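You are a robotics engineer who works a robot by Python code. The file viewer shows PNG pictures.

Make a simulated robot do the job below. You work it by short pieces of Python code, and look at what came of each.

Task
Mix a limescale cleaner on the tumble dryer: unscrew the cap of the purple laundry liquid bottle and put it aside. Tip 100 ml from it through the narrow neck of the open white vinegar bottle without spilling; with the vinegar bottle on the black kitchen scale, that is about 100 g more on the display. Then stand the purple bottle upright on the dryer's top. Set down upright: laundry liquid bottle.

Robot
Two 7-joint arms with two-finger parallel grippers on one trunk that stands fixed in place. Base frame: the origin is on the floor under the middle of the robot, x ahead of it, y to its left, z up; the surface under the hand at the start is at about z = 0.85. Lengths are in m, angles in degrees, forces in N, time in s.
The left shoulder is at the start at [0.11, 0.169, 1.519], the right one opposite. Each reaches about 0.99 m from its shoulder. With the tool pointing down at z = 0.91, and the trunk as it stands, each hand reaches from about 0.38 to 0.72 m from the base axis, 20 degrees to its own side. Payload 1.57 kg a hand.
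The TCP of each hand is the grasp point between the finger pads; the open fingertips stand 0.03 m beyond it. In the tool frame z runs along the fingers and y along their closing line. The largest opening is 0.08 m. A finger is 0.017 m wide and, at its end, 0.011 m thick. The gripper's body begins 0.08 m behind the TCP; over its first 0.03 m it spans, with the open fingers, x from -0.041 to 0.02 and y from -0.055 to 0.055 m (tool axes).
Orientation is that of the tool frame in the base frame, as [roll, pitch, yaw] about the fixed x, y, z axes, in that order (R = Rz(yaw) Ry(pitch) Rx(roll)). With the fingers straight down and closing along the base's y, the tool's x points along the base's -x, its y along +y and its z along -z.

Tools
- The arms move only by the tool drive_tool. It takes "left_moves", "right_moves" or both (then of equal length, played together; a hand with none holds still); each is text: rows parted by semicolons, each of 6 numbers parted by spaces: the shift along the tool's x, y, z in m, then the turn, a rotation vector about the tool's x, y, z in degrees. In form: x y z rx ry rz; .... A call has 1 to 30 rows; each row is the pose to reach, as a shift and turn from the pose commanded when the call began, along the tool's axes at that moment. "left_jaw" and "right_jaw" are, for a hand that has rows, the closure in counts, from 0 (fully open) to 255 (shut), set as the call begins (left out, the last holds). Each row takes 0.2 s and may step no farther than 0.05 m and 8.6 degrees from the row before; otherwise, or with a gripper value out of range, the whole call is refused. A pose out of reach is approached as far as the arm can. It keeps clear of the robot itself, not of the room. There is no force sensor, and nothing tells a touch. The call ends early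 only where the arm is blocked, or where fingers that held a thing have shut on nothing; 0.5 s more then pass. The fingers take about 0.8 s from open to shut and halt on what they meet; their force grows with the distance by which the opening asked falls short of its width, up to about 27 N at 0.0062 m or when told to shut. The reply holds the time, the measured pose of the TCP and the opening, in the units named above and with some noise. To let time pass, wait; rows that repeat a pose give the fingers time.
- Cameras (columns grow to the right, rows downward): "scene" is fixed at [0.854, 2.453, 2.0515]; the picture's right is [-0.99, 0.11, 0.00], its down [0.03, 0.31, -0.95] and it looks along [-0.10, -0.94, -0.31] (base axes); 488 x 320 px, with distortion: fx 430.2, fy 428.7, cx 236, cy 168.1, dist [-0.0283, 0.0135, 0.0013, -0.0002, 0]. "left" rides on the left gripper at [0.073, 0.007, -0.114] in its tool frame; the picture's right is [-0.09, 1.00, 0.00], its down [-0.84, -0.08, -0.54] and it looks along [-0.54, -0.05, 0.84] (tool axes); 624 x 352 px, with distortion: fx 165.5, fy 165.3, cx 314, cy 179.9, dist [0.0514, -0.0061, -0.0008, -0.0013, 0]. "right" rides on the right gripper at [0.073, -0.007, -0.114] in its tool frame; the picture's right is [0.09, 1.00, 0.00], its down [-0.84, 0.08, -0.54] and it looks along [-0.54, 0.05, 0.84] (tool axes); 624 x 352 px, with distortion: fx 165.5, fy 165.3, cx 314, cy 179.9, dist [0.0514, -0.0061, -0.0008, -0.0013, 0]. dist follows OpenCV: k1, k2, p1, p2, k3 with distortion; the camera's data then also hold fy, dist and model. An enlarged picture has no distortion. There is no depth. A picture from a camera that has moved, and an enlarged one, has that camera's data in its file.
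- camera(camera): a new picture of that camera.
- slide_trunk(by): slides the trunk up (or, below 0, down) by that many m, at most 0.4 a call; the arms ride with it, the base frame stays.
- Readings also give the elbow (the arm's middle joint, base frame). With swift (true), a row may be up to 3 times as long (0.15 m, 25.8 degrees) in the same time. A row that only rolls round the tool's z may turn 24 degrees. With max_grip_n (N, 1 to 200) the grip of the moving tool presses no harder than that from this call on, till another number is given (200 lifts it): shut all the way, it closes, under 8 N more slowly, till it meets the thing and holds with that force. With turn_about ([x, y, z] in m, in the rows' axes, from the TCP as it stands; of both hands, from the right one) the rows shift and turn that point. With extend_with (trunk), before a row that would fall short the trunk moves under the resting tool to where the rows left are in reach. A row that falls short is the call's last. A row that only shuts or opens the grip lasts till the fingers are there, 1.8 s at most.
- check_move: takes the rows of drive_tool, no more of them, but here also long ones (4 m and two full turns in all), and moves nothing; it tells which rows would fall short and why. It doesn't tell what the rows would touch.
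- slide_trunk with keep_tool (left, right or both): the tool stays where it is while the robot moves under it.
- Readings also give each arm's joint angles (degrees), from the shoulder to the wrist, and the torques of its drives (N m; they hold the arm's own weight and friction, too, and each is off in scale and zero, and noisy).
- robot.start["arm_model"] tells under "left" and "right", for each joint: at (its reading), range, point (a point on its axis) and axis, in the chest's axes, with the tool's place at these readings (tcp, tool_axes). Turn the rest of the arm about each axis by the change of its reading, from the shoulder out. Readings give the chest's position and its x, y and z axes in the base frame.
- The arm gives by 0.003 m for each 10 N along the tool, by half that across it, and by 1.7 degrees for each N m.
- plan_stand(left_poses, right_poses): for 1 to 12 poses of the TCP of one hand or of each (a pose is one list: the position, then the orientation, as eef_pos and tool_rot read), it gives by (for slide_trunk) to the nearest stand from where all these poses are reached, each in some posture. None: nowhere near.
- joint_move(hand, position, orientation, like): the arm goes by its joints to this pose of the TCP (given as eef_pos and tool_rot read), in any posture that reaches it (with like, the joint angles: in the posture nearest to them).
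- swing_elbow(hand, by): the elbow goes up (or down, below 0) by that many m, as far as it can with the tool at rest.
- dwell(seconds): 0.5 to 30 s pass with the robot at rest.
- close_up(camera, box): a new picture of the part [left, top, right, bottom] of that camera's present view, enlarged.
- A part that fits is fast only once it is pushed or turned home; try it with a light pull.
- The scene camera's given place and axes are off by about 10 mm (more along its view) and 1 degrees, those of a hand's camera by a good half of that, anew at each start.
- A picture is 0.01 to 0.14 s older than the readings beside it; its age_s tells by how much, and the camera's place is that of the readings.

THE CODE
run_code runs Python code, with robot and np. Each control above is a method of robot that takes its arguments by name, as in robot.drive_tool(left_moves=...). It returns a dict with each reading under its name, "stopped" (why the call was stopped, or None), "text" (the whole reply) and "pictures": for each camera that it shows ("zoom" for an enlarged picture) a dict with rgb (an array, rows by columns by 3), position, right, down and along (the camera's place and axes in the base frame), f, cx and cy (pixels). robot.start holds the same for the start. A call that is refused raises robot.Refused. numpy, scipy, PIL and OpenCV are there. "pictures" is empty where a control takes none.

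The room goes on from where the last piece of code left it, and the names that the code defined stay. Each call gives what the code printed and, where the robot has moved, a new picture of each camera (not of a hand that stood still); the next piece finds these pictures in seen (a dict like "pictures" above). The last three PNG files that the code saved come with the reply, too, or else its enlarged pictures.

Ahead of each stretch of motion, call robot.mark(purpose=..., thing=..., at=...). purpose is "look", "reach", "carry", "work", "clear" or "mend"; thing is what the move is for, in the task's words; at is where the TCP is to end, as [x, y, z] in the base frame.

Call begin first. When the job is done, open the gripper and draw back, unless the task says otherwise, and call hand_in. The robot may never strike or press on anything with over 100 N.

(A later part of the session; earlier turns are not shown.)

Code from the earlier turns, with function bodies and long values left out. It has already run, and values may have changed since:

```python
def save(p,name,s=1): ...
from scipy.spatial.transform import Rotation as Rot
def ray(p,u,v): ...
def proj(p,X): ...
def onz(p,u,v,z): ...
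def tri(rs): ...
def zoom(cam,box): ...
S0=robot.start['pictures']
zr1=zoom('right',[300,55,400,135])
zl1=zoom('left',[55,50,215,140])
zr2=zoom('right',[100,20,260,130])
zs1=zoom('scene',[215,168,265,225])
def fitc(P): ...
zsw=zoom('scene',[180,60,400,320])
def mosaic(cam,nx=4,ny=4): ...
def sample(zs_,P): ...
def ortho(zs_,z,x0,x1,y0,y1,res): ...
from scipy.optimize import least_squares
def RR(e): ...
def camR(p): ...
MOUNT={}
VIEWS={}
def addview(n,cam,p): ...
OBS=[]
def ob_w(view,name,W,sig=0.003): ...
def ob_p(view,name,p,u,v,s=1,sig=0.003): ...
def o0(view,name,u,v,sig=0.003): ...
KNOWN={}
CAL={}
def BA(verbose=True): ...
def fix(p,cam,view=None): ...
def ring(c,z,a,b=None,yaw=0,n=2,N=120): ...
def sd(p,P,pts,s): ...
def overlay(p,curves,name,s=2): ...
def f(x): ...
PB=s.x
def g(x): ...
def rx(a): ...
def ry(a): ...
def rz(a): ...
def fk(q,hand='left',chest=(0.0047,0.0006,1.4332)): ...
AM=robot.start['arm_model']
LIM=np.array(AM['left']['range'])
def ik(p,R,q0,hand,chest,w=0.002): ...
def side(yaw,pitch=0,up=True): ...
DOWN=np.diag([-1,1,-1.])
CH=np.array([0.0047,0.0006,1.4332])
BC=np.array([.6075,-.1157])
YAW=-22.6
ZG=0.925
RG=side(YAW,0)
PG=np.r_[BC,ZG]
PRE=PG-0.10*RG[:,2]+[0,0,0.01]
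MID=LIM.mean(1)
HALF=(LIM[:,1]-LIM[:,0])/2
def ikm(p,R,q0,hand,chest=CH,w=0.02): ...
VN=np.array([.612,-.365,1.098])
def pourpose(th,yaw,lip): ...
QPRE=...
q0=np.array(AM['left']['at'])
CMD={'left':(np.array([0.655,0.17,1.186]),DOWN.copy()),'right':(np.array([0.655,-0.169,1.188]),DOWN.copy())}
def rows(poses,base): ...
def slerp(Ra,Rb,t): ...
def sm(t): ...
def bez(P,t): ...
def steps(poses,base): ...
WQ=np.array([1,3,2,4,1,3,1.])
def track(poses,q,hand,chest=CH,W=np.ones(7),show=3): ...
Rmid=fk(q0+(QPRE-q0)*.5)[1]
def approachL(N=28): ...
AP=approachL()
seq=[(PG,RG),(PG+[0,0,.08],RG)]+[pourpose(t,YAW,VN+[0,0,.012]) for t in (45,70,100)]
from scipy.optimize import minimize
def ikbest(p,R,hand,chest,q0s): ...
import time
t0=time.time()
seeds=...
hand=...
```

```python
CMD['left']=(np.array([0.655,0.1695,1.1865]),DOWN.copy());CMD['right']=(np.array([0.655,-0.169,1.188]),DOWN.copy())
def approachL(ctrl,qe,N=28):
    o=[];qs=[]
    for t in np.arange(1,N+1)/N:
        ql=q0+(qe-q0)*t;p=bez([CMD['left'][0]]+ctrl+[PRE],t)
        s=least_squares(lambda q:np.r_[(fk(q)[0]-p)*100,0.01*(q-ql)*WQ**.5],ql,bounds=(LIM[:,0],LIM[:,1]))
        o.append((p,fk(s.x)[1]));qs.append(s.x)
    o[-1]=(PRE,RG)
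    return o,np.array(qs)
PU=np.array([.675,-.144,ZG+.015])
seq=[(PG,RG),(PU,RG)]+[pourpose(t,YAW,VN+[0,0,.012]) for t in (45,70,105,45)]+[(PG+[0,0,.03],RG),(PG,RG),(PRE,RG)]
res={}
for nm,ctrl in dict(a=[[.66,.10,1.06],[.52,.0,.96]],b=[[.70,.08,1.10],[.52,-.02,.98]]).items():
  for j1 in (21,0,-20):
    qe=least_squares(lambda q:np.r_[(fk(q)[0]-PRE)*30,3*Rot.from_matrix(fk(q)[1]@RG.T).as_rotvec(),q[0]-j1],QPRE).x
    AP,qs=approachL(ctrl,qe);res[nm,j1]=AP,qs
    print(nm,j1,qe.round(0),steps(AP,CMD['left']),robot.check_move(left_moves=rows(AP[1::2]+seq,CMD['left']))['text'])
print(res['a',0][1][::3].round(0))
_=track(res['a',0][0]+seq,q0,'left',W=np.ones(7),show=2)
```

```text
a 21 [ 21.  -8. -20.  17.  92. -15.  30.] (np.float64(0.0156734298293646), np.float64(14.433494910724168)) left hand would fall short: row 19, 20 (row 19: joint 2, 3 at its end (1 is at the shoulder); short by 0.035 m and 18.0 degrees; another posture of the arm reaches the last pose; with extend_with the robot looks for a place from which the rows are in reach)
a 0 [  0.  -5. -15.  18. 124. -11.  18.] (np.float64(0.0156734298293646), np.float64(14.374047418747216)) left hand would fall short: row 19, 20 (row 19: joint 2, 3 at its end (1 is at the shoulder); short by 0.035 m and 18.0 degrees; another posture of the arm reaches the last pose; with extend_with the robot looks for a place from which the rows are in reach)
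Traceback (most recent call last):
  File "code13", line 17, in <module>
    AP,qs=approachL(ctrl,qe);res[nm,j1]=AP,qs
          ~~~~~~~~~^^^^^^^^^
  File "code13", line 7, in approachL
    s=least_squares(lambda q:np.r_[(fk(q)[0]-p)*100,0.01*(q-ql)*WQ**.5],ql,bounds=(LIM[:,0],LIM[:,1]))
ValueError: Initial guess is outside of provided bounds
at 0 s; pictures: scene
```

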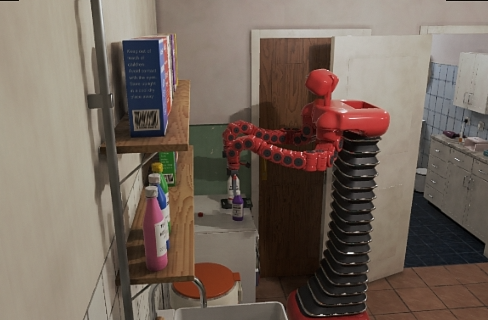

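```python
def dense(seq,base,dp=.02,da=6):
    o=[];a=base
    for b in seq:
        n=int(np.ceil(max(np.linalg.norm(a[0]-b[0])/dp,np.degrees(Rot.from_matrix(a[1].T@b[1]).magnitude())/da,1)))
        o+=[(a[0]+(b[0]-a[0])*t,slerp(a[1],b[1],t)) for t in np.arange(1,n+1)/n];a=b
    return o
AP,qs=res['a',0]
print(qs[::3].round(0))
qq=track(AP,q0,'left',show=3);print()
_=track(dense(seq,AP[-1]),qq[-1],'left',show=4);print()
_=track(dense(seq,AP[-1]),qs[-1],'left',show=4)
for y in (-30,-35,-40,-50):
    sq=[(PG,RG),(PU,RG)]+[pourpose(t,y,VN+[0,0,.012]) for t in (45,70,110,45)]+[(PG+[0,0,.03],RG),(PG,RG),(PRE,RG)]
    print(y,robot.check_move(left_moves=rows(AP[1::2]+sq,CMD['left']))['text'])
```

```text
[[ 51.  30. -32.   6.   9. -38.  18.]
 [ 50.  27. -27.   6.  20. -37.  18.]
 [ 48.  23. -22.   6.  31. -36.  18.]
 [ 45.  19. -17.   8.  43. -36.  18.]
 [ 41.  13. -12.  10.  58. -36.  18.]
 [ 35.   6.  -8.  14.  74. -32.  18.]
 [ 26.  -4. -11.  19.  90. -21.  18.]
 [ 16.  -5. -13.  19. 101. -17.  18.]
 [  8.  -6. -14.  18. 112. -14.  18.]
 [  0.  -5. -15.  18. 124. -11.  18.]]
0 [0.655  0.1619 1.1731] [ 50.  30. -32.   7.   7. -38.  18.] 0.0 [0.4714 0.2418 1.3928]
3 [0.6491 0.138  1.134 ] [ 46.  25. -25.   8.  17. -39.  18.] 0.0 [0.4759 0.2691 1.3339]
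6 [0.6359 0.1125 1.0974] [ 46.  23. -21.   7.  31. -37.  19.] 0.0 [0.4662 0.2943 1.2753]
9 [0.6176 0.0858 1.0633] [ 48.  19. -18.   6.  42. -35.  17.] 0.0 [0.4402 0.3051 1.2094]
12 [0.5962 0.0583 1.0323] [ 51.  13. -18.   8.  49. -35.  15.] 0.0 [0.3901 0.2858 1.1318]
15 [0.5738 0.0304 1.0047] [ 55.   4. -18.  13.  51. -34.  15.] 0.0 [0.3088 0.2115 1.0586]
18 [0.5524 0.0025 0.9807] [ 57.  -8. -20.  19.  55. -30.  15.] 0.0 [0.2109 0.0626 1.047 ]
21 [ 0.5341 -0.025   0.9609] [ 59. -12. -21.  19.  56. -28.  20.] 0.0 [0.1856 0.0095 1.062 ]
24 [ 0.521  -0.0517  0.9456] [ 59. -14. -22.  19.  55. -26.  26.] 0.0 [ 0.1737 -0.0171  1.0723]
27 [ 0.5152 -0.0773  0.935 ] [ 58. -15. -23.  19.  53. -25.  32.] 0.0 [ 0.1689 -0.0355  1.0836]

0 [ 0.5306 -0.0837  0.9333] [ 59. -14. -23.  17.  53. -24.  31.] 0.0 [ 0.1791 -0.0319  1.081 ]
4 [ 0.5921 -0.1093  0.9267] [ 67. -11. -23.  10.  57. -19.  19.] 0.0 [ 0.2265 -0.0091  1.0677]
8 [ 0.6581 -0.1369  0.9363] [102. -11. -17.   1.  45. -16.  -1.] 0.002 [0.2919 0.0167 1.0635]
12 [ 0.6665 -0.1876  0.9703] [105. -17. -16.   7.  30. -18. -12.] 0.0 [ 0.3116 -0.0488  1.1144]
16 [ 0.6552 -0.2458  1.0106] [103. -21. -16.   9.  29. -19. -37.] 0.0 [ 0.3096 -0.0972  1.1594]
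20 [ 0.6532 -0.2659  1.0503] [ 96. -24. -21.  11.  25. -19. -57.] 0.0 [ 0.3061 -0.1164  1.1973]
24 [ 0.6586 -0.2532  1.092 ] [ 81. -24. -31.  10.  20. -16. -73.] 0.0 [ 0.2912 -0.107   1.2212]
28 [ 0.6574 -0.2559  1.1423] [  72.  -24.  -36.    9.   24.  -14. -100.] 0.174 [ 0.2767 -0.1085  1.2394]
32 [ 0.655  -0.2616  1.1211] [ 73. -24. -35.   9.  22. -13. -87.] 0.0 [ 0.2767 -0.1072  1.2329]
36 [ 0.6523 -0.2683  1.0759] [ 82. -22. -28.   8.  31. -15. -68.] 0.0 [ 0.2829 -0.1109  1.1977]
40 [ 0.6495 -0.2749  1.0308] [ 94. -19. -19.   5.  41. -15. -55.] 0.0 [ 0.2885 -0.1023  1.1532]
44 [ 0.6327 -0.2112  1.0005] [ 77. -15. -26.   7.  47. -15. -24.] 0.0 [ 0.2615 -0.0646  1.1251]
48 [ 0.6159 -0.1475  0.9702] [ 67. -13. -27.  10.  49. -17.   8.] 0.0 [ 0.2427 -0.0352  1.102 ]
52 [ 0.6075 -0.1157  0.925 ] [ 75. -10. -22.   8.  54. -19.  15.] 0.0 [ 0.2435 -0.0043  1.0666]
56 [ 0.546  -0.0901  0.9317] [ 65. -14. -23.  16.  49. -24.  28.] 0.0 [ 0.1981 -0.0333  1.0836]
58 [ 0.5152 -0.0773  0.935 ] [ 64. -16. -22.  19.  49. -26.  32.] 0.0 [ 0.1795 -0.0411  1.0894]

0 [ 0.5306 -0.0837  0.9333] [  2.  -4. -16.  17. 124. -11.  17.] 0.0 [0.1331 0.0526 1.0237]
4 [ 0.5921 -0.1093  0.9267] [ 14.   0. -18.  10. 128. -12.   3.] 0.0 [0.208  0.044  1.0308]
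8 [ 0.6581 -0.1369  0.9363] [ 10.  10. -17.   0. 164. -16. -20.] 0.002 [0.3133 0.0556 1.0612]
12 [ 0.6665 -0.1876  0.9703] [ 10.  10. -21.   2. 164. -12. -38.] 0.215 [0.313  0.0307 1.0794]
16 [ 0.6552 -0.2458  1.0106] [  9.   9. -24.   4. 164. -10. -63.] 0.442 [0.3053 0.0041 1.099 ]
20 [ 0.6532 -0.2659  1.0503] [ 12.   8. -28.   5. 164.  -8. -89.] 0.45 [ 0.2999 -0.0094  1.1165]
24 [ 0.6586 -0.2532  1.092 ] [  23.    6.  -34.    4.  164.   -8. -124.] 0.191 [ 0.2933 -0.0156  1.1409]
28 [ 0.6574 -0.2559  1.1423] [  18.    4.  -36.    7.  164.   -6. -152.] 0.147 [ 0.2762 -0.0354  1.1604]
32 [ 0.655  -0.2616  1.1211] [  25.    4.  -36.    4.  164.   -8. -142.] 0.176 [ 0.2864 -0.0252  1.1555]
36 [ 0.6523 -0.2683  1.0759] [  17.    7.  -31.    4.  164.   -8. -108.] 0.37 [ 0.2943 -0.0158  1.1301]
40 [ 0.6495 -0.2749  1.0308] [  6.   9. -25.   5. 164.  -8. -73.] 0.602 [ 0.3046 -0.0072  1.1076]
44 [ 0.6327 -0.2112  1.0005] [ 19.   6. -27.   2. 161. -13. -63.] 0.001 [0.2791 0.0058 1.0896]
48 [ 0.6159 -0.1475  0.9702] [  1.   3. -18.  12. 147.  -9. -16.] 0.001 [0.225  0.0259 1.0464]
52 [ 0.6075 -0.1157  0.925 ] [  0.   3. -14.   9. 152. -12.  -6.] 0.0 [0.228  0.0535 1.0258]
56 [ 0.546  -0.0901  0.9317] [ -9.  -2. -12.  16. 150. -10.   3.] 0.0 [0.152  0.0694 1.0144]
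58 [ 0.5152 -0.0773  0.935 ] [-13.  -4. -11.  18. 149.  -9.   5.] 0.0 [0.1187 0.0804 1.0139]
-30 left hand would fall short: row 19, 20 (row 19: joint 2, 3 at its end (1 is at the shoulder); short by 0.042 m and 21.0 degrees; another posture of the arm reaches the last pose; with extend_with the robot looks for a place from which the rows are in reach)
-35 left hand would fall short: row 23 (row 23: joint 4 at its end (1 is at the shoulder); short by 0.029 m and 0.0 degrees; another posture of the arm reaches the last pose; with extend_with the robot looks for a place from which the rows are in reach)
-40 every row is in reach
-50 every row is in reach
at 0 s; pictures: scene
```

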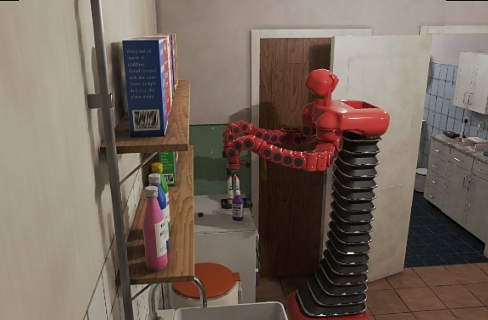

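```python
def handpts(p,R,op=0.08):
    P=[[x,s*y,z] for x in(-.0085,.0085) for s in(-1,1) for y in(op/2,op/2+.013) for z in np.linspace(-.08,.03,8)]
    P+=[[x,y,z] for x in(-.045,-.01,.025) for y in np.linspace(-.057,.057,5) for z in(-.08,-.11,-.15)]
    P+=[[x,y,z] for x in(.05,.095) for y in(-.025,.025) for z in(-.10,-.14)]
    return p+np.array(P)@R.T
def clear_b(P,c=BC,r=.036,z1=1.053,z0=.85):
    d=np.maximum(np.linalg.norm(P[:,:2]-c,axis=1)-r,0);h=np.maximum(np.maximum(P[:,2]-z1,z0-P[:,2]),0);return np.hypot(d,h).min()
def resample(poses,base,N,wp=300):
    ps=[base]+list(poses)
    L=np.r_[0,np.cumsum([np.hypot(wp*np.linalg.norm(a[0]-b[0]),np.degrees(Rot.from_matrix(a[1].T@b[1]).magnitude())) for a,b in zip(ps,ps[1:])])]
    o=[]
    for t in np.arange(1,N+1)/N:
        x=np.interp(t*L[-1],L,np.arange(len(ps)));i=min(int(x),len(ps)-2);u=x-i
        o.append((ps[i][0]*(1-u)+ps[i+1][0]*u,slerp(ps[i][1],ps[i+1][1],u)))
    return o
N=28
APL=resample(res['a',0][0],CMD['left'],N,150);print(steps(APL,CMD['left']))
PU=np.array([.678,-.085,ZG+.05])
APR=[(CMD['right'][0]+(np.r_[PU[:2],1.18]-CMD['right'][0])*np.array([sm(t*2),sm(t),sm(t*2)]),DOWN@rz(135*sm(t))) for t in np.arange(1,N+1)/N];print(steps(APR,CMD['right']))
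print([round(clear_b(handpts(*a)),3) for a in APL],min(handpts(*a)[:,2].min() for a in APL))
from scipy.spatial.distance import cdist
print(min(cdist(handpts(*a),handpts(*b)).min() for a,b in zip(APL,APR)))
print(robot.check_move(left_moves=rows(APL,CMD['left']),right_moves=rows(APR,CMD['right']))['text'])
for y in (-30,-35,-40,-45):
    sq=[(PG,RG),(PU,RG)]+[pourpose(t,y,VN+[0,0,.012]) for t in (45,70,110,45)]+[(PG+[0,0,.03],RG),(PG,RG),(PRE,RG)]
    print(y,robot.check_move(left_moves=rows(APL[1::2]+sq,CMD['left']))['text'])
cz=np.r_[PU[:2],1.114]
print(robot.check_move(right_moves=rows(APR[3::4]+[(cz,DOWN@rz(135)),(cz,DOWN),(cz,DOWN@rz(-170)),(cz+[0,0,.04],DOWN@rz(-170)),(np.array([.67,-.215,1.1]),DOWN@rz(-60)),(np.array([.66,-.215,.882]),DOWN)],CMD['right']))['text'])
```

```text
(np.float64(0.01706419016698253), np.float64(6.896332263094064))
(np.float64(0.0046468836091635), np.float64(7.219843294460648))
[np.float64(0.213), np.float64(0.201), np.float64(0.189), np.float64(0.178), np.float64(0.168), np.float64(0.158), np.float64(0.149), np.float64(0.141), np.float64(0.132), np.float64(0.124), np.float64(0.117), np.float64(0.11), np.float64(0.103), np.float64(0.097), np.float64(0.092), np.float64(0.083), np.float64(0.075), np.float64(0.067), np.float64(0.061), np.float64(0.055), np.float64(0.05), np.float64(0.045), np.float64(0.041), np.float64(0.038), np.float64(0.038), np.float64(0.039), np.float64(0.041), np.float64(0.045)] 0.8809395441759604
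0.15055138241232344
every row is in reach
-30 left hand would fall short: row 19, 20 (row 19: joint 2, 3 at its end (1 is at the shoulder); short by 0.041 m and 20.0 degrees; another posture of the arm reaches the last pose; with extend_with the robot looks for a place from which the rows are in reach)
-35 left hand would fall short: row 23 (row 23: joint 4 at its end (1 is at the shoulder); short by 0.029 m and 0.0 degrees; another posture of the arm reaches the last pose; with extend_with the robot looks for a place from which the rows are in reach)
-40 every row is in reach
-45 every row is in reach
every row is in reach
at 0 s; pictures: scene
```

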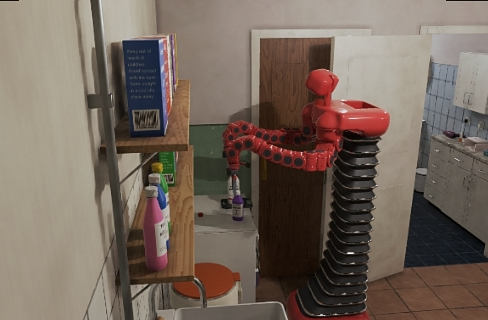

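```python
LAST={}
def show(r):
    print('t',r['clock'],'stopped',r['stopped'],'chest',r['chest position'])
    for h in ('left','right'):
        e=Rot.from_matrix(RR(r[h+'_tool_rot'])@CMD[h][1].T).as_rotvec(degrees=True)
        print(h,r[h+'_eef_pos'],'err',(np.array(r[h+'_eef_pos'])-CMD[h][0]).round(4),e.round(2),'open',r[h+'_opening'],'q',r[h+'_joint angles'],'tq',r[h+'_joint torques'],'elb',r[h+'_elbow'])
def go(left=None,right=None,quiet=False,**kw):
    if left: kw['left_moves']=rows(left,CMD['left'])
    if right: kw['right_moves']=rows(right,CMD['right'])
    r=robot.drive_tool(**kw)
    if left: CMD['left']=left[-1]
    if right: CMD['right']=right[-1]
    LAST['r']=r
    if not quiet or r['stopped']: show(r)
    return r
robot.mark(purpose='reach',thing='purple laundry liquid bottle',at=PG.tolist())
r1=go(APL,APR,left_jaw=0,right_jaw=0)
print(r1['text'])
```

```text
t 6.9 stopped None chest [0.0036, -0.0, 1.4353]
left [0.5145, -0.0773, 0.9336] err [-0.0007 -0.     -0.0014] [ 0.  -0.   0.2] open 0.0804 q [63.2, -15.8, -22.0, 19.1, 50.6, -26.1, 31.8] tq [0.01, -4.2, -4.91, -1.12, 1.14, -0.75, 0.02] elb [0.173, -0.0414, 1.0888]
right [0.6757, -0.0845, 1.1803] err [-0.0023  0.0005  0.0003] [ 0.14 -0.14 -0.  ] open 0.0803 q [32.7, 33.0, -27.2, 3.6, 7.6, -36.4, 158.9] tq [-0.28, 10.1, -0.37, 2.98, 0.0, 0.05, -0.06] elb [0.4925, -0.1633, 1.4229]
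clock: 6.9
left_eef_pos: [0.5145, -0.0773, 0.9336]
left_tool_rot: [-130.4, -90.0, -72.0]
left_opening: 0.0804
left_joint angles: [63.2, -15.8, -22.0, 19.1, 50.6, -26.1, 31.8]
left_joint torques: [0.01, -4.2, -4.91, -1.12, 1.14, -0.75, 0.02]
left_elbow: [0.173, -0.0414, 1.0888]
right_eef_pos: [0.6757, -0.0845, 1.1803]
right_tool_rot: [-180.0, -0.2, 45.0]
right_opening: 0.0803
right_joint angles: [32.7, 33.0, -27.2, 3.6, 7.6, -36.4, 158.9]
right_joint torques: [-0.28, 10.1, -0.37, 2.98, 0.0, 0.05, -0.06]
right_elbow: [0.4925, -0.1633, 1.4229]
left joints allow a turn about the tool's z of: [200.0, -140.0]
right joints allow a turn about the tool's z of: [10.0, -330.0]
trunk travel left (down, up): [-0.832, 0.058]
chest position: [0.0036, -0.0, 1.4353]
chest axes: [[1.0, 0.0, -0.0024], [0.0, 1.0, 0.0007], [0.0024, -0.0007, 1.0]]
at 7 s; pictures: scene, right, left
```

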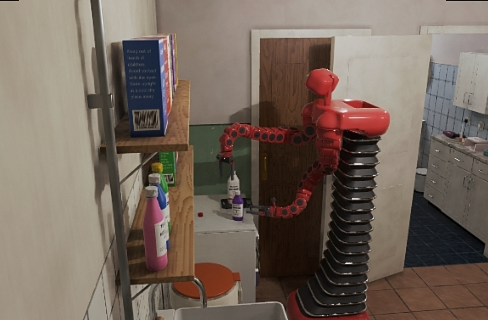

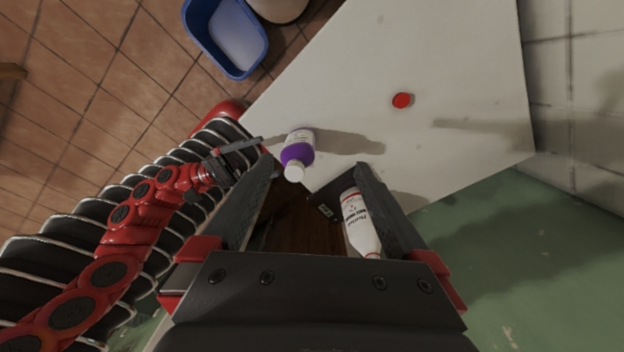

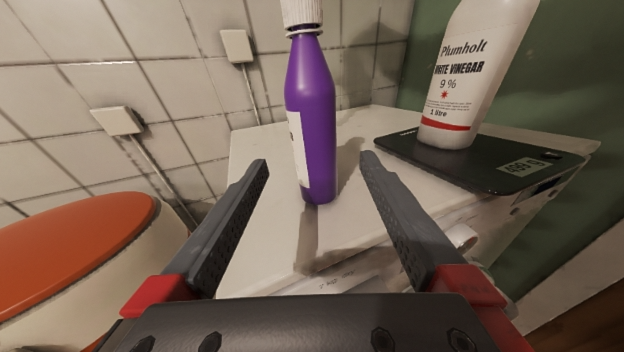

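```python
S1p=dict(seen)
MR1=mosaic('right');ML1=mosaic('left')
addview('R1','right',MR1[0]);addview('L1','left',ML1[0])
def toolpose(p,h):
    Rm,tm=MOUNT[h];R=camR(p)@Rm.T;return p['position']-R@tm,R
for h,M in (('left',ML1),('right',MR1)):
    p,R=toolpose(M[0],h);print(p-CMD[h][0],Rot.from_matrix(R@CMD[h][1].T).as_rotvec(degrees=True))
save(ortho(MR1,0.85,0.44,1.12,-0.64,0.06,0.0007),'a.png')
def virt(M,target,f=900,W=1400,H=900,up=(0,0,1)):
    o=np.array(M[0]['position']);a=np.array(target)-o;a/=np.linalg.norm(a);r=np.cross(a,up);r/=np.linalg.norm(r);d=np.cross(a,r)
    U,V=np.meshgrid((np.arange(W)-W/2)/f,(np.arange(H)-H/2)/f)
    return dict(rgb=sample(M,o+a+U[...,None]*r+V[...,None]*d),position=o,right=r,down=d,along=a,f=f,cx=W/2,cy=H/2)
vl1=virt(ML1,[.61,-.21,.95],900,1500,1000);save(vl1,'b.png')
zs2=zoom('scene',[215,168,285,225]);save(zs2,'c.png',3)
```

```text
[-0.0011  0.0016 -0.0001] [ 0.1612 -0.0143  0.2214]
[-0.002  -0.0002  0.0002] [ 0.0495 -0.1563  0.1106]
at 7 s; pictures: a.png, b.png, c.png
```

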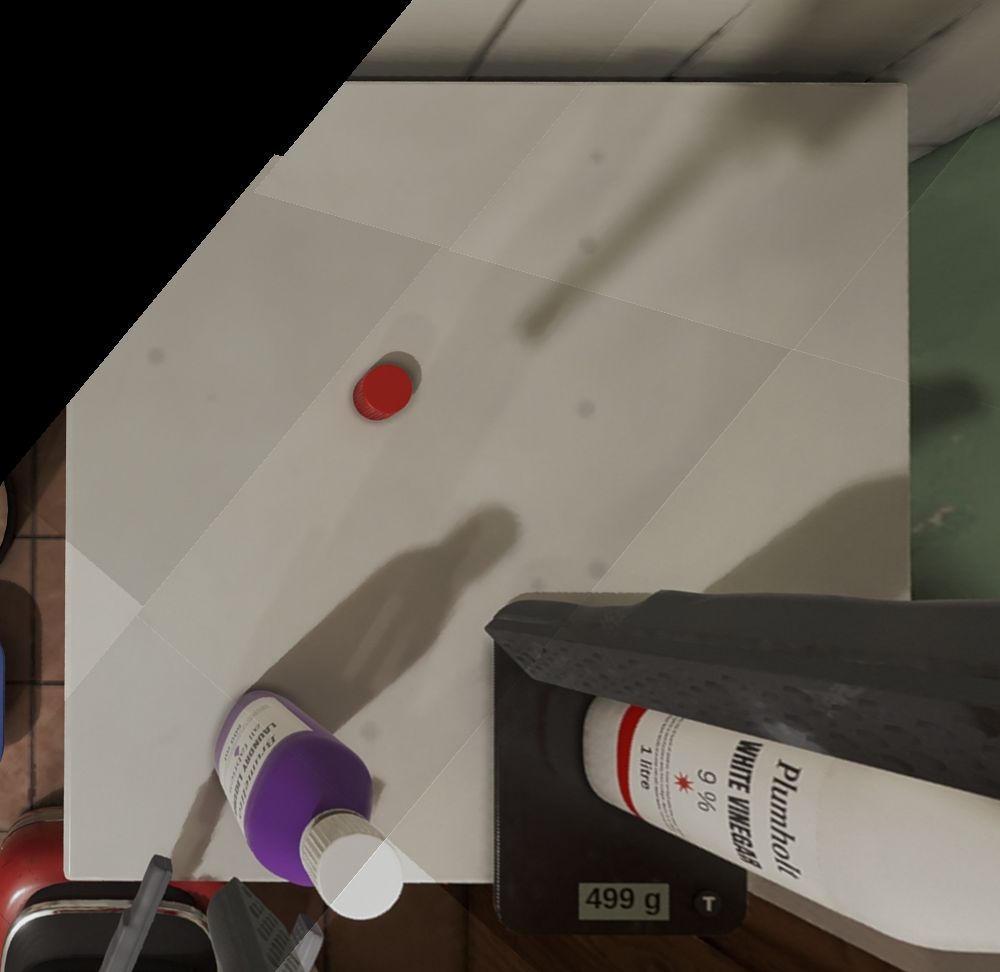

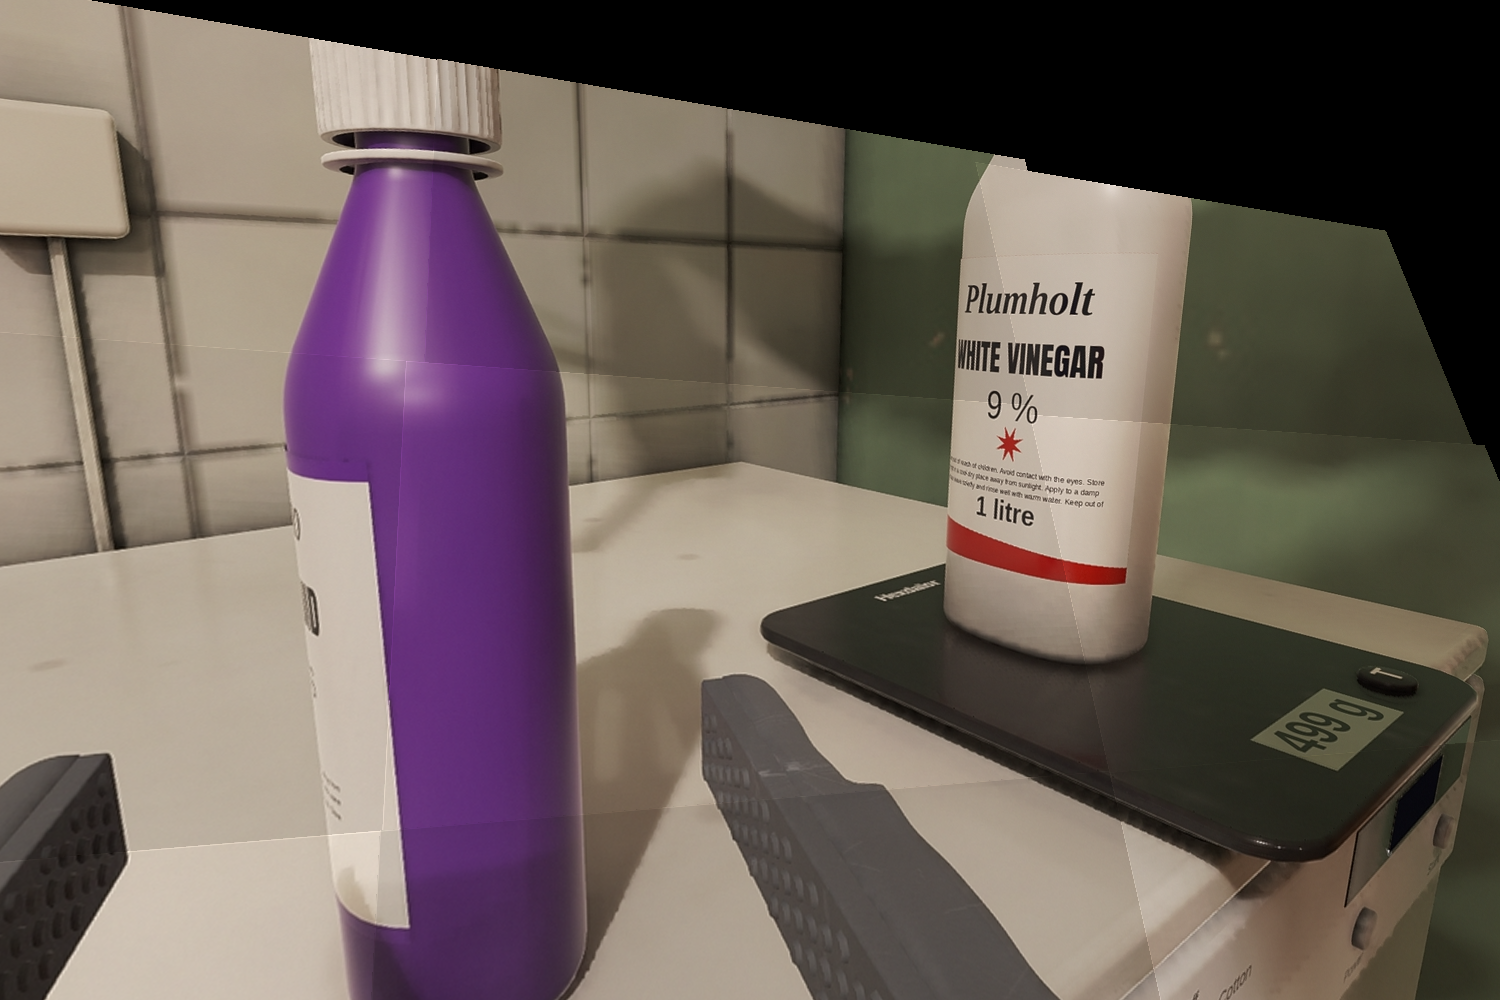

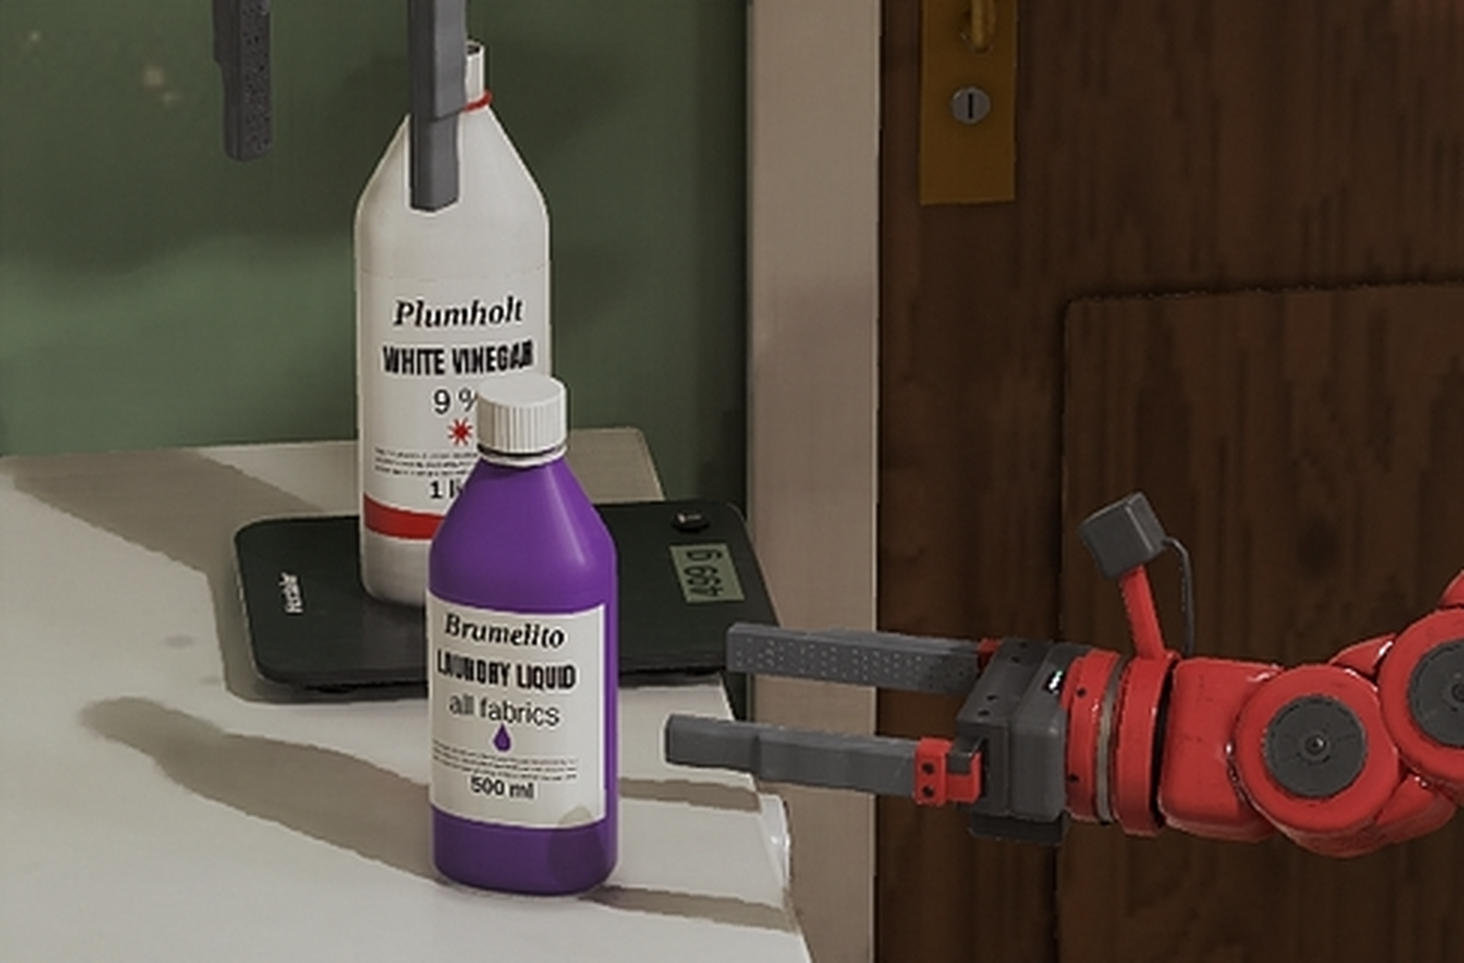

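```python
for n,(u,v) in dict(g_s1=(156,356),g_s2=(598,569),g_s3=(538,585),g_s4=(586,409),g_s5=(588,245),g_s6=(598,156),g_fr=(907,84),g_nl=(64,880),red=(387,389),d_tl=(579,883),d_tr=(669,884),d_bl=(579,919),d_br=(669,920),cap=(359,876),star=(684,782),T=(709,904)).items(): o0('R1',n,u,v)
o0('R0','star',616,708);o0('L0','star',778,728);o0('R0','T',691,875)
for n,(u,v) in dict(d_tl=(1252,738),d_tr=(1324,688),d_bl=(1339,770),d_br=(1404,713),star=(1009,443),hex=(907,590),g_fr=(742,463),g_s4=(688,557),g_s1=(48,665),lab1=(369,483),lab2=(409,927)).items(): ob_p('L1',n,vl1,u,v)
ob_p('L0','lab1',zl1,668,213,2);ob_p('L0','lab2',zl1,946,195,2)
for n,(u,v) in dict(star=(460,431),cap=(521,390),lab1=(604,603),lab2=(605,817)).items(): ob_p('S',n,zs2,u,v,3,0.0005)
p,R=toolpose(ML1[0],'left')
KNOWN['k_a']=p+R@[.0085,.0404,.03];ob_p('S','k_a',zs2,727,630,3,.0005)
KNOWN['k_b']=p+R@[-.0085,.0404,.03];ob_p('S','k_b',zs2,728,672,3,.0005)
PT=BA()
for k,v in PT.items(): print(k,v)
R1,L1,R2,S1=fix(zr1,'right','R0'),fix(zl1,'left','L0'),fix(zr2,'right','R0'),fix(zs1,'scene');VL1=fix(vl1,'left','L1');S2=fix(zs2,'scene')
def f2(x):
    cx,cy,a,b,yaw,n,zt=x
    P=np.r_[ring((cx,cy),0.853,a,b,yaw,n),ring((cx,cy),zt,a,b,yaw,n)]
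    return np.r_[f(x),sd(VL1,P,[(286,440),(340,930),(567,430),(587,930)],1)]
s=least_squares(f2,PB,x_scale=[.001,.001,.001,.001,1,.1,.003],diff_step=1e-3);print(s.x,s.fun.round(1));PB=s.x
```

```text
L0 t_c [-2.2154  0.2679  0.6541]
L0 t_d [-2.2533 -0.4215  0.5741]
L1 g_fr [ 0.8229 -2.2057 -0.0917]
L1 g_s1 [ 0.5654 -2.1414  0.8228]
cost 700.6083263163414 F [-0.0003 -0.      0.0008  0.0004]
left [ 0.1664  0.003  -0.2151] [ 0.0014 -0.0026  0.0148]
right [ 0.5582  0.6771 -0.5093] [-0.0024 -0.0013 -0.0015]
scene [-0.2425 -0.9382 -0.5226] [ 0.0042 -0.0101 -0.0002]
T [ 0.5075 -0.4135  0.8686]
cap [ 0.607  -0.115   1.0497]
d_bl [ 0.4944 -0.3283  0.8687]
d_br [ 0.4951 -0.3875  0.8689]
d_tl [ 0.5183 -0.3284  0.8683]
d_tr [ 0.5188 -0.3877  0.8685]
g_fl [1.0722 0.0232 0.8447]
g_fr [ 1.0755 -0.5692  0.8447]
g_nl [0.5053 0.0172 0.8449]
g_nr [ 0.5103 -0.5845  0.8448]
g_s1 [ 0.8767 -0.0401  0.8446]
g_s2 [ 0.7296 -0.3554  0.8448]
g_s3 [ 0.7183 -0.313   0.8449]
g_s4 [ 0.8429 -0.3447  0.8447]
g_s5 [ 0.9587 -0.346   0.8448]
g_s6 [ 1.0217 -0.3523  0.8447]
hex [ 0.6824 -0.3563  0.8656]
lab1 [ 0.5783 -0.0907  0.9683]
lab2 [ 0.5771 -0.091   0.8797]
red [ 0.8498 -0.1971  0.864 ]
star [ 0.6129 -0.3268  0.9481]
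code7:7: RuntimeWarning: divide by zero encountered in power
  x=a*np.sign(np.cos(t))*abs(np.cos(t))**(2/n);y=b*np.sign(np.sin(t))*abs(np.sin(t))**(2/n)
code7:7: RuntimeWarning: invalid value encountered in multiply
  x=a*np.sign(np.cos(t))*abs(np.cos(t))**(2/n);y=b*np.sign(np.sin(t))*abs(np.sin(t))**(2/n)
[  0.6022  -0.1246   0.0302   0.07   -25.2399   0.8287   1.0437] [  11.    64.6   69.2   24.1    4.6  -13.4   -9.9   14.8    3.7   16.   -13.2   -9.5    4.1   -0.2   17.2   -4.9  -20.8  -21.   -20.3  -36.3  -37.2  -13.1
   44.2   12.4   -1.8   -5.4  -12.1  -31.8  -28.7  -10.5  -12.7    3.6   -4.8   -9.6   12.6  131.3  -83.4 -115.5]
at 7 s; pictures: none, as the robot has not moved
```

```python
for v,x in CAL['V'].items(): print(v,np.degrees(x[:3]),x[3:])
for M,h in ((ML1,'left'),(MR1,'right')):
    print(np.std([m['position'] for m in M],0),M[0]['position'],S1p[h]['position'])
print(VIEWS['L1'])
```

```text
R0 [0.0742 0.158  0.0227] [ 0.0003 -0.0001  0.0003]
L0 [-0.192  -0.0963 -0.1886] [ 0.0002  0.0003 -0.0002]
R1 [ 0.0048 -0.1008 -0.1023] [-0.0002 -0.0002 -0.    ]
L1 [19.8148 17.6183  0.7391] [ 0.0013 -0.0008 -0.0001]
[0. 0. 0.] [ 0.4061 -0.0387  1.0078] [ 0.4061 -0.0387  1.0078]
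[0. 0. 0.] [ 0.7223 -0.029   1.2944] [ 0.7223 -0.029   1.2944]
('left', array([[-0.3788, -0.4726,  0.7957],
       [-0.9208,  0.279 , -0.2726],
       [-0.0931, -0.836 , -0.5408]]), array([ 0.4061, -0.0387,  1.0078]))
at 7 s; pictures: none, as the robot has not moved
```

```python
def ob_p(view,name,p,u,v,s=1,sig=0.003):
    o,d=ray(p,(u+.5)/s-.5,(v+.5)/s-.5);OBS.append((view,name,VIEWS[view][1].T@d,sig))
OBS[:]=[(v,n,(VIEWS['L1'][1].T@camR(vl1)@d if v=='L1' else d),s) for v,n,d,s in OBS]
def fix(p,cam,view=None):
    c=CAL[cam]+(CAL['V'][view] if view else 0);R=VIEWS[view][1] if view else p.get('Rcam',camR(p))
    D=R@Rot.from_rotvec(c[:3]).as_matrix()@R.T
    q=dict(p);q['position']=np.array(p['position'])+R@c[3:];q['right'],q['down'],q['along']=(D@camR(p)).T
    return q
_virt=virt
def virt(M,*a,**k):
    p=_virt(M,*a,**k);p['Rcam']=camR(M[0]);return p
PT=BA()
for v,x in CAL['V'].items(): print(v,np.degrees(x[:3]),x[3:])
for k,v in PT.items(): print(k,v)
R1,L1,R2,S1=fix(zr1,'right','R0'),fix(zl1,'left','L0'),fix(zr2,'right','R0'),fix(zs1,'scene');VL1=fix(vl1,'left','L1');S2=fix(zs2,'scene')
s=least_squares(f2,[0.6079,-0.1157,0.0355,0.0264,-22.5915,2.7332,0.9823],x_scale=[.001,.001,.001,.001,1,.1,.003],diff_step=1e-3);print(s.x,s.fun.round(1));PB=s.x
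```

```text
cost 13.069852355555925 F [-0.0002  0.0004 -0.0002  0.    ]
left [-0.5328 -0.5028 -0.3302] [ 0.0025 -0.0035  0.0143]
right [ 0.4466  0.5204 -0.1764] [-0.002  -0.0004 -0.0043]
scene [-0.1033 -0.7259  0.3674] [-0.0024 -0.0046  0.0056]
R0 [ 0.016   0.03   -0.0157] [ 0.      0.     -0.0001]
L0 [-0.0165 -0.0268  0.024 ] [ 0.0001 -0.0001 -0.    ]
R1 [0.0165 0.0058 0.009 ] [ 0.     -0.0001 -0.    ]
L1 [ 0.0012  0.027  -0.0021] [0.0001 0.0001 0.0001]
T [ 0.5064 -0.413   0.8728]
cap [ 0.6069 -0.1152  1.0516]
d_bl [ 0.4934 -0.3294  0.869 ]
d_br [ 0.4935 -0.3894  0.8689]
d_tl [ 0.5173 -0.3295  0.8691]
d_tr [ 0.5173 -0.3895  0.869 ]
g_fl [1.0728 0.019  0.8506]
g_fr [ 1.0733 -0.5744  0.8506]
g_nl [0.5081 0.0169 0.8507]
g_nr [ 0.5089 -0.5755  0.8506]
g_s1 [ 0.8778 -0.0433  0.8506]
g_s2 [ 0.7286 -0.3558  0.8506]
g_s3 [ 0.7176 -0.3134  0.8507]
g_s4 [ 0.8416 -0.347   0.8506]
g_s5 [ 0.9576 -0.3485  0.8506]
g_s6 [ 1.0206 -0.3554  0.8506]
hex [ 0.6813 -0.3581  0.8693]
lab1 [ 0.5783 -0.0921  0.9711]
lab2 [ 0.5785 -0.092   0.8825]
red [ 0.8494 -0.1991  0.8696]
star [ 0.6114 -0.3287  0.9502]
[  0.6073  -0.1152   0.0355   0.0267 -23.4074   2.6992   0.9816] [ 2.2 -1.  -0.6  0.2 -0.8 -0.8 -0.4  0.8  0.6 -1.3  0.7 -0.2  0.2  0.7 -0.   0.7 -0.  -0.8 -0.7  1.2  6.5  3.6  3.2  0.6  0.9  0.1 -4.1 -0.1  0.4 -1.5 -0.2
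  1.7  0.4  0.1 -2.5 -2.9 -0.2  0.9]
at 7 s; pictures: none, as the robot has not moved
```

```python
BC=np.array([.6071,-.1152]);YAW=-23.2;ZG=0.924;RG=side(YAW);PG=np.r_[BC,ZG]+[0.0005,-0.0005,0]
def line(h,p,R,n):
    a,A=CMD[h];return [(a+(np.array(p)-a)*sm(t),slerp(A,R,sm(t))) for t in np.arange(1,n+1)/n]
r=go(left=line('left',PG,RG,7))
if not r['stopped'] and np.linalg.norm(np.array(r['left_eef_pos'])-PG)<0.004:
    r=go(left=[CMD['left']],left_jaw=255)
    print(toolpose(r['pictures']['left'],'left') if 'left' in r['pictures'] else r['pictures'].keys())
zs3=zoom('scene',[215,168,285,225]);save(zs3,'c.png',3)
```

```text
t 8.9 stopped None chest [0.004, -0.0, 1.4353]
left [0.6067, -0.1152, 0.9236] err [-0.0009  0.0005 -0.0004] [-0.07  0.19  0.4 ] open 0.0804 q [73.0, -10.3, -21.9, 8.3, 55.5, -18.6, 15.3] tq [0.11, -4.71, -7.67, -2.11, 0.31, -0.89, -0.02] elb [0.2398, -0.002, 1.0702]
right [0.6756, -0.0842, 1.1803] err [-0.0024  0.0008  0.0003] [ 0.14 -0.14 -0.  ] open 0.0803 q [32.8, 33.0, -27.2, 3.7, 7.6, -36.4, 158.9] tq [-1.16, 10.42, 0.04, 3.29, 0.05, 0.06, -0.1] elb [0.4909, -0.161, 1.4247]
t 10.8 stopped None chest [0.0039, -0.0017, 1.4336]
left [0.6066, -0.1153, 0.9232] err [-0.001   0.0004 -0.0008] [0.01 0.2  0.4 ] open 0.0536 q [72.9, -10.2, -21.9, 8.3, 55.5, -18.6, 15.3] tq [0.0, -5.41, -10.35, -3.74, 0.68, -2.61, -0.03] elb [0.2398, -0.002, 1.0702]
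right [0.6759, -0.0842, 1.1803] err [-0.0021  0.0008  0.0003] [ 0.14 -0.14 -0.  ] open 0.0803 q [32.8, 33.0, -27.3, 3.7, 7.6, -36.5, 158.9] tq [-0.46, 10.64, -0.19, 3.43, 0.01, 0.08, -0.1] elb [0.4909, -0.161, 1.4247]
dict_keys([])
at 11 s; pictures: scene, left, c.png
```

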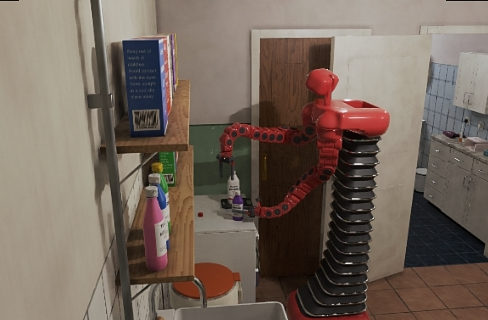

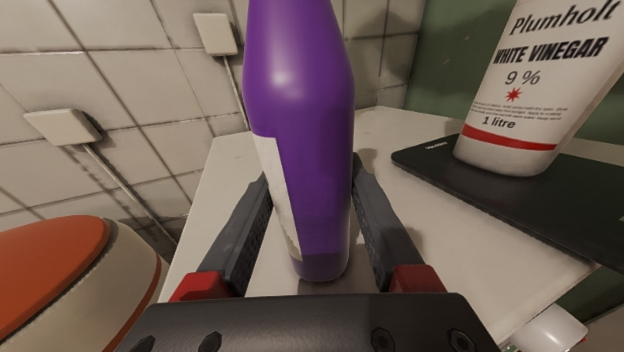

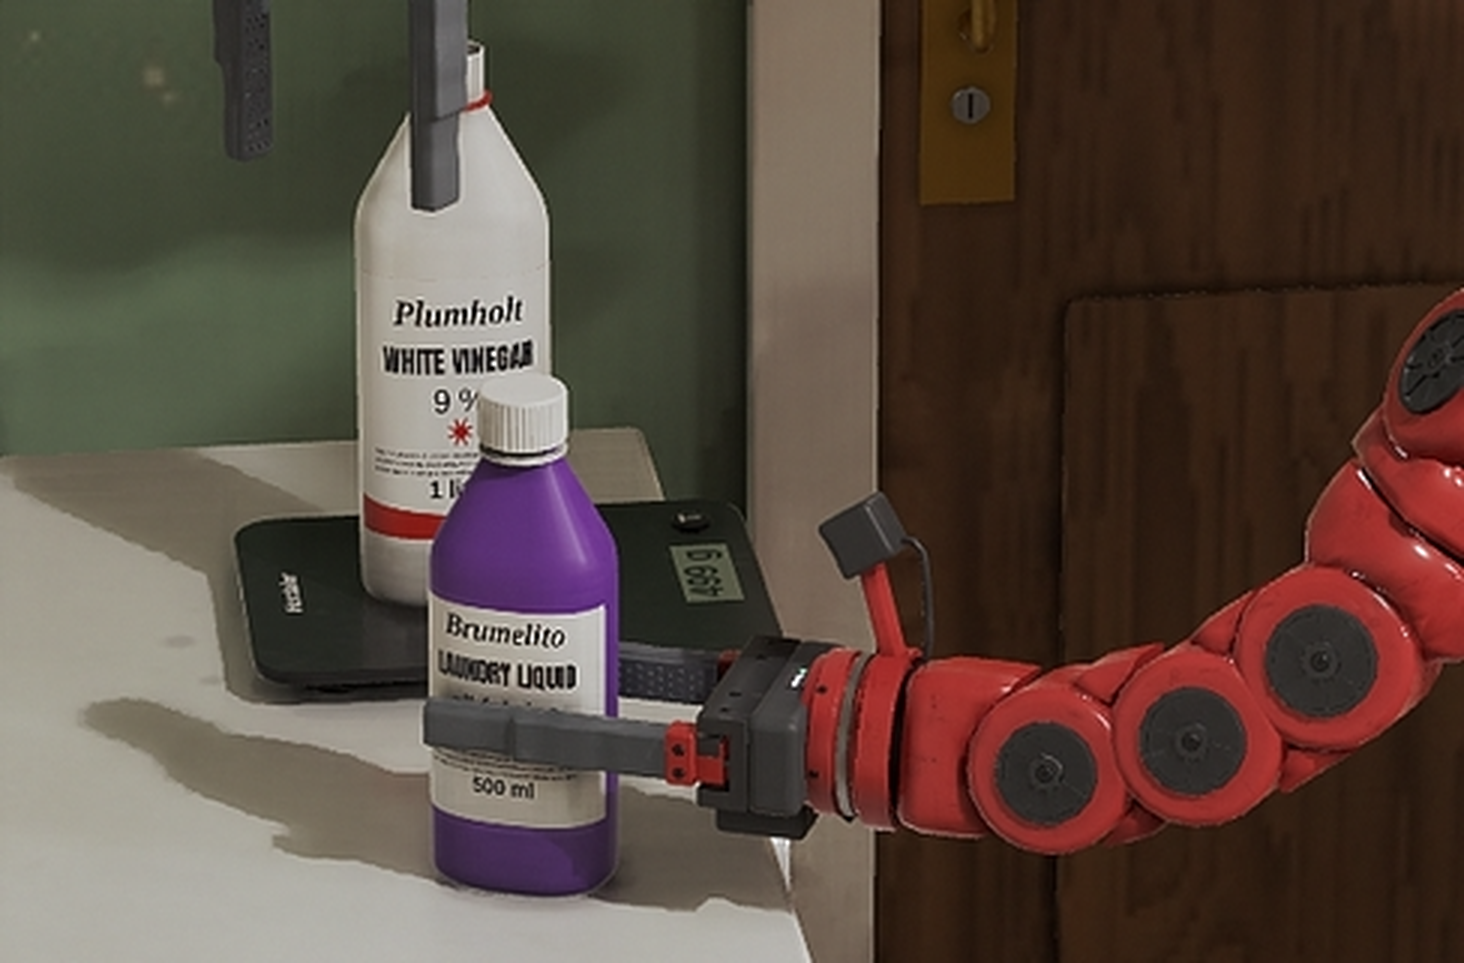

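```python
zg0=zoom('left',[215,0,385,290]);GRIP0=toolpose(zg0,'left');print(GRIP0)
TQ=[(r1['left_joint angles'],r1['left_joint torques']),([73.0,-10.3,-21.9,8.3,55.5,-18.6,15.3],[0.11,-4.71,-7.67,-2.11,0.31,-0.89,-0.02]),(robot.start['left_joint angles'],robot.start['left_joint torques'])]
PU=np.array([.677,-.085,ZG+.06])
path=[(bez([PG,PG+[0,0,.04],PU-[.02,.01,0],PU],sm(t)),RG) for t in np.arange(1,9)/8]
print(robot.check_move(left_moves=rows(path,CMD['left']))['text'])
_=track(path,LAST['r']['left_joint angles'],'left',show=2)
robot.mark(purpose='carry',thing='purple laundry liquid bottle',at=PU.tolist())
r=go(left=path)
zg1=zoom('left',[215,0,385,290]);zc=zoom('right',[255,150,375,260]);zs4=zoom('scene',[205,160,275,220])
save(np.hstack([zg0['rgb'][:,150:480],zg1['rgb'][:,150:480]]),'a.png',2);save(zc,'b.png',2);save(zs4,'c.png',3)
```

```text
(array([ 0.606 , -0.1167,  0.9236]), array([[ 0.0017, -0.3878,  0.9217],
       [-0.0023, -0.9217, -0.3878],
       [ 1.    , -0.0015, -0.0025]]))
every row is in reach
0 [ 0.6079 -0.1156  0.929 ] [ 72. -10. -23.   8.  55. -18.  16.] 0.0 [ 0.242  -0.0032  1.068 ]
2 [ 0.6199 -0.1105  0.956 ] [ 65. -11. -26.  10.  51. -18.  23.] 0.0 [ 0.2448 -0.0095  1.0857]
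4 [ 0.6517 -0.0967  0.978 ] [ 64.  -9. -28.  10.  50. -16.  26.] 0.0 [0.2655 0.0063 1.0935]
6 [ 0.6743 -0.0863  0.9839] [ 68.  -7. -29.   7.  51. -15.  25.] 0.0 [0.2837 0.0252 1.0922]
7 [ 0.677 -0.085  0.984] [ 68.  -7. -29.   7.  51. -14.  25.] 0.0 [0.2862 0.0282 1.0917]
t 13.1 stopped None chest [0.0044, -0.0015, 1.4336]
left [0.6758, -0.0863, 0.9841] err [-0.0012 -0.0013  0.0001] [-0.19  0.05  0.3 ] open 0.0535 q [66.9, -7.5, -28.7, 7.8, 51.3, -14.7, 25.8] tq [0.02, -1.37, -13.67, -3.52, 0.96, -3.01, -0.05] elb [0.2821, 0.0234, 1.0935]
right [0.676, -0.084, 1.1802] err [-0.002   0.001   0.0002] [ 0.14 -0.14 -0.  ] open 0.0803 q [32.9, 32.9, -27.3, 3.7, 7.6, -36.5, 159.0] tq [-0.59, 10.51, -0.43, 3.33, 0.01, 0.13, -0.11] elb [0.4931, -0.162, 1.4228]
at 13 s; pictures: scene, left, a.png, b.png, c.png
```

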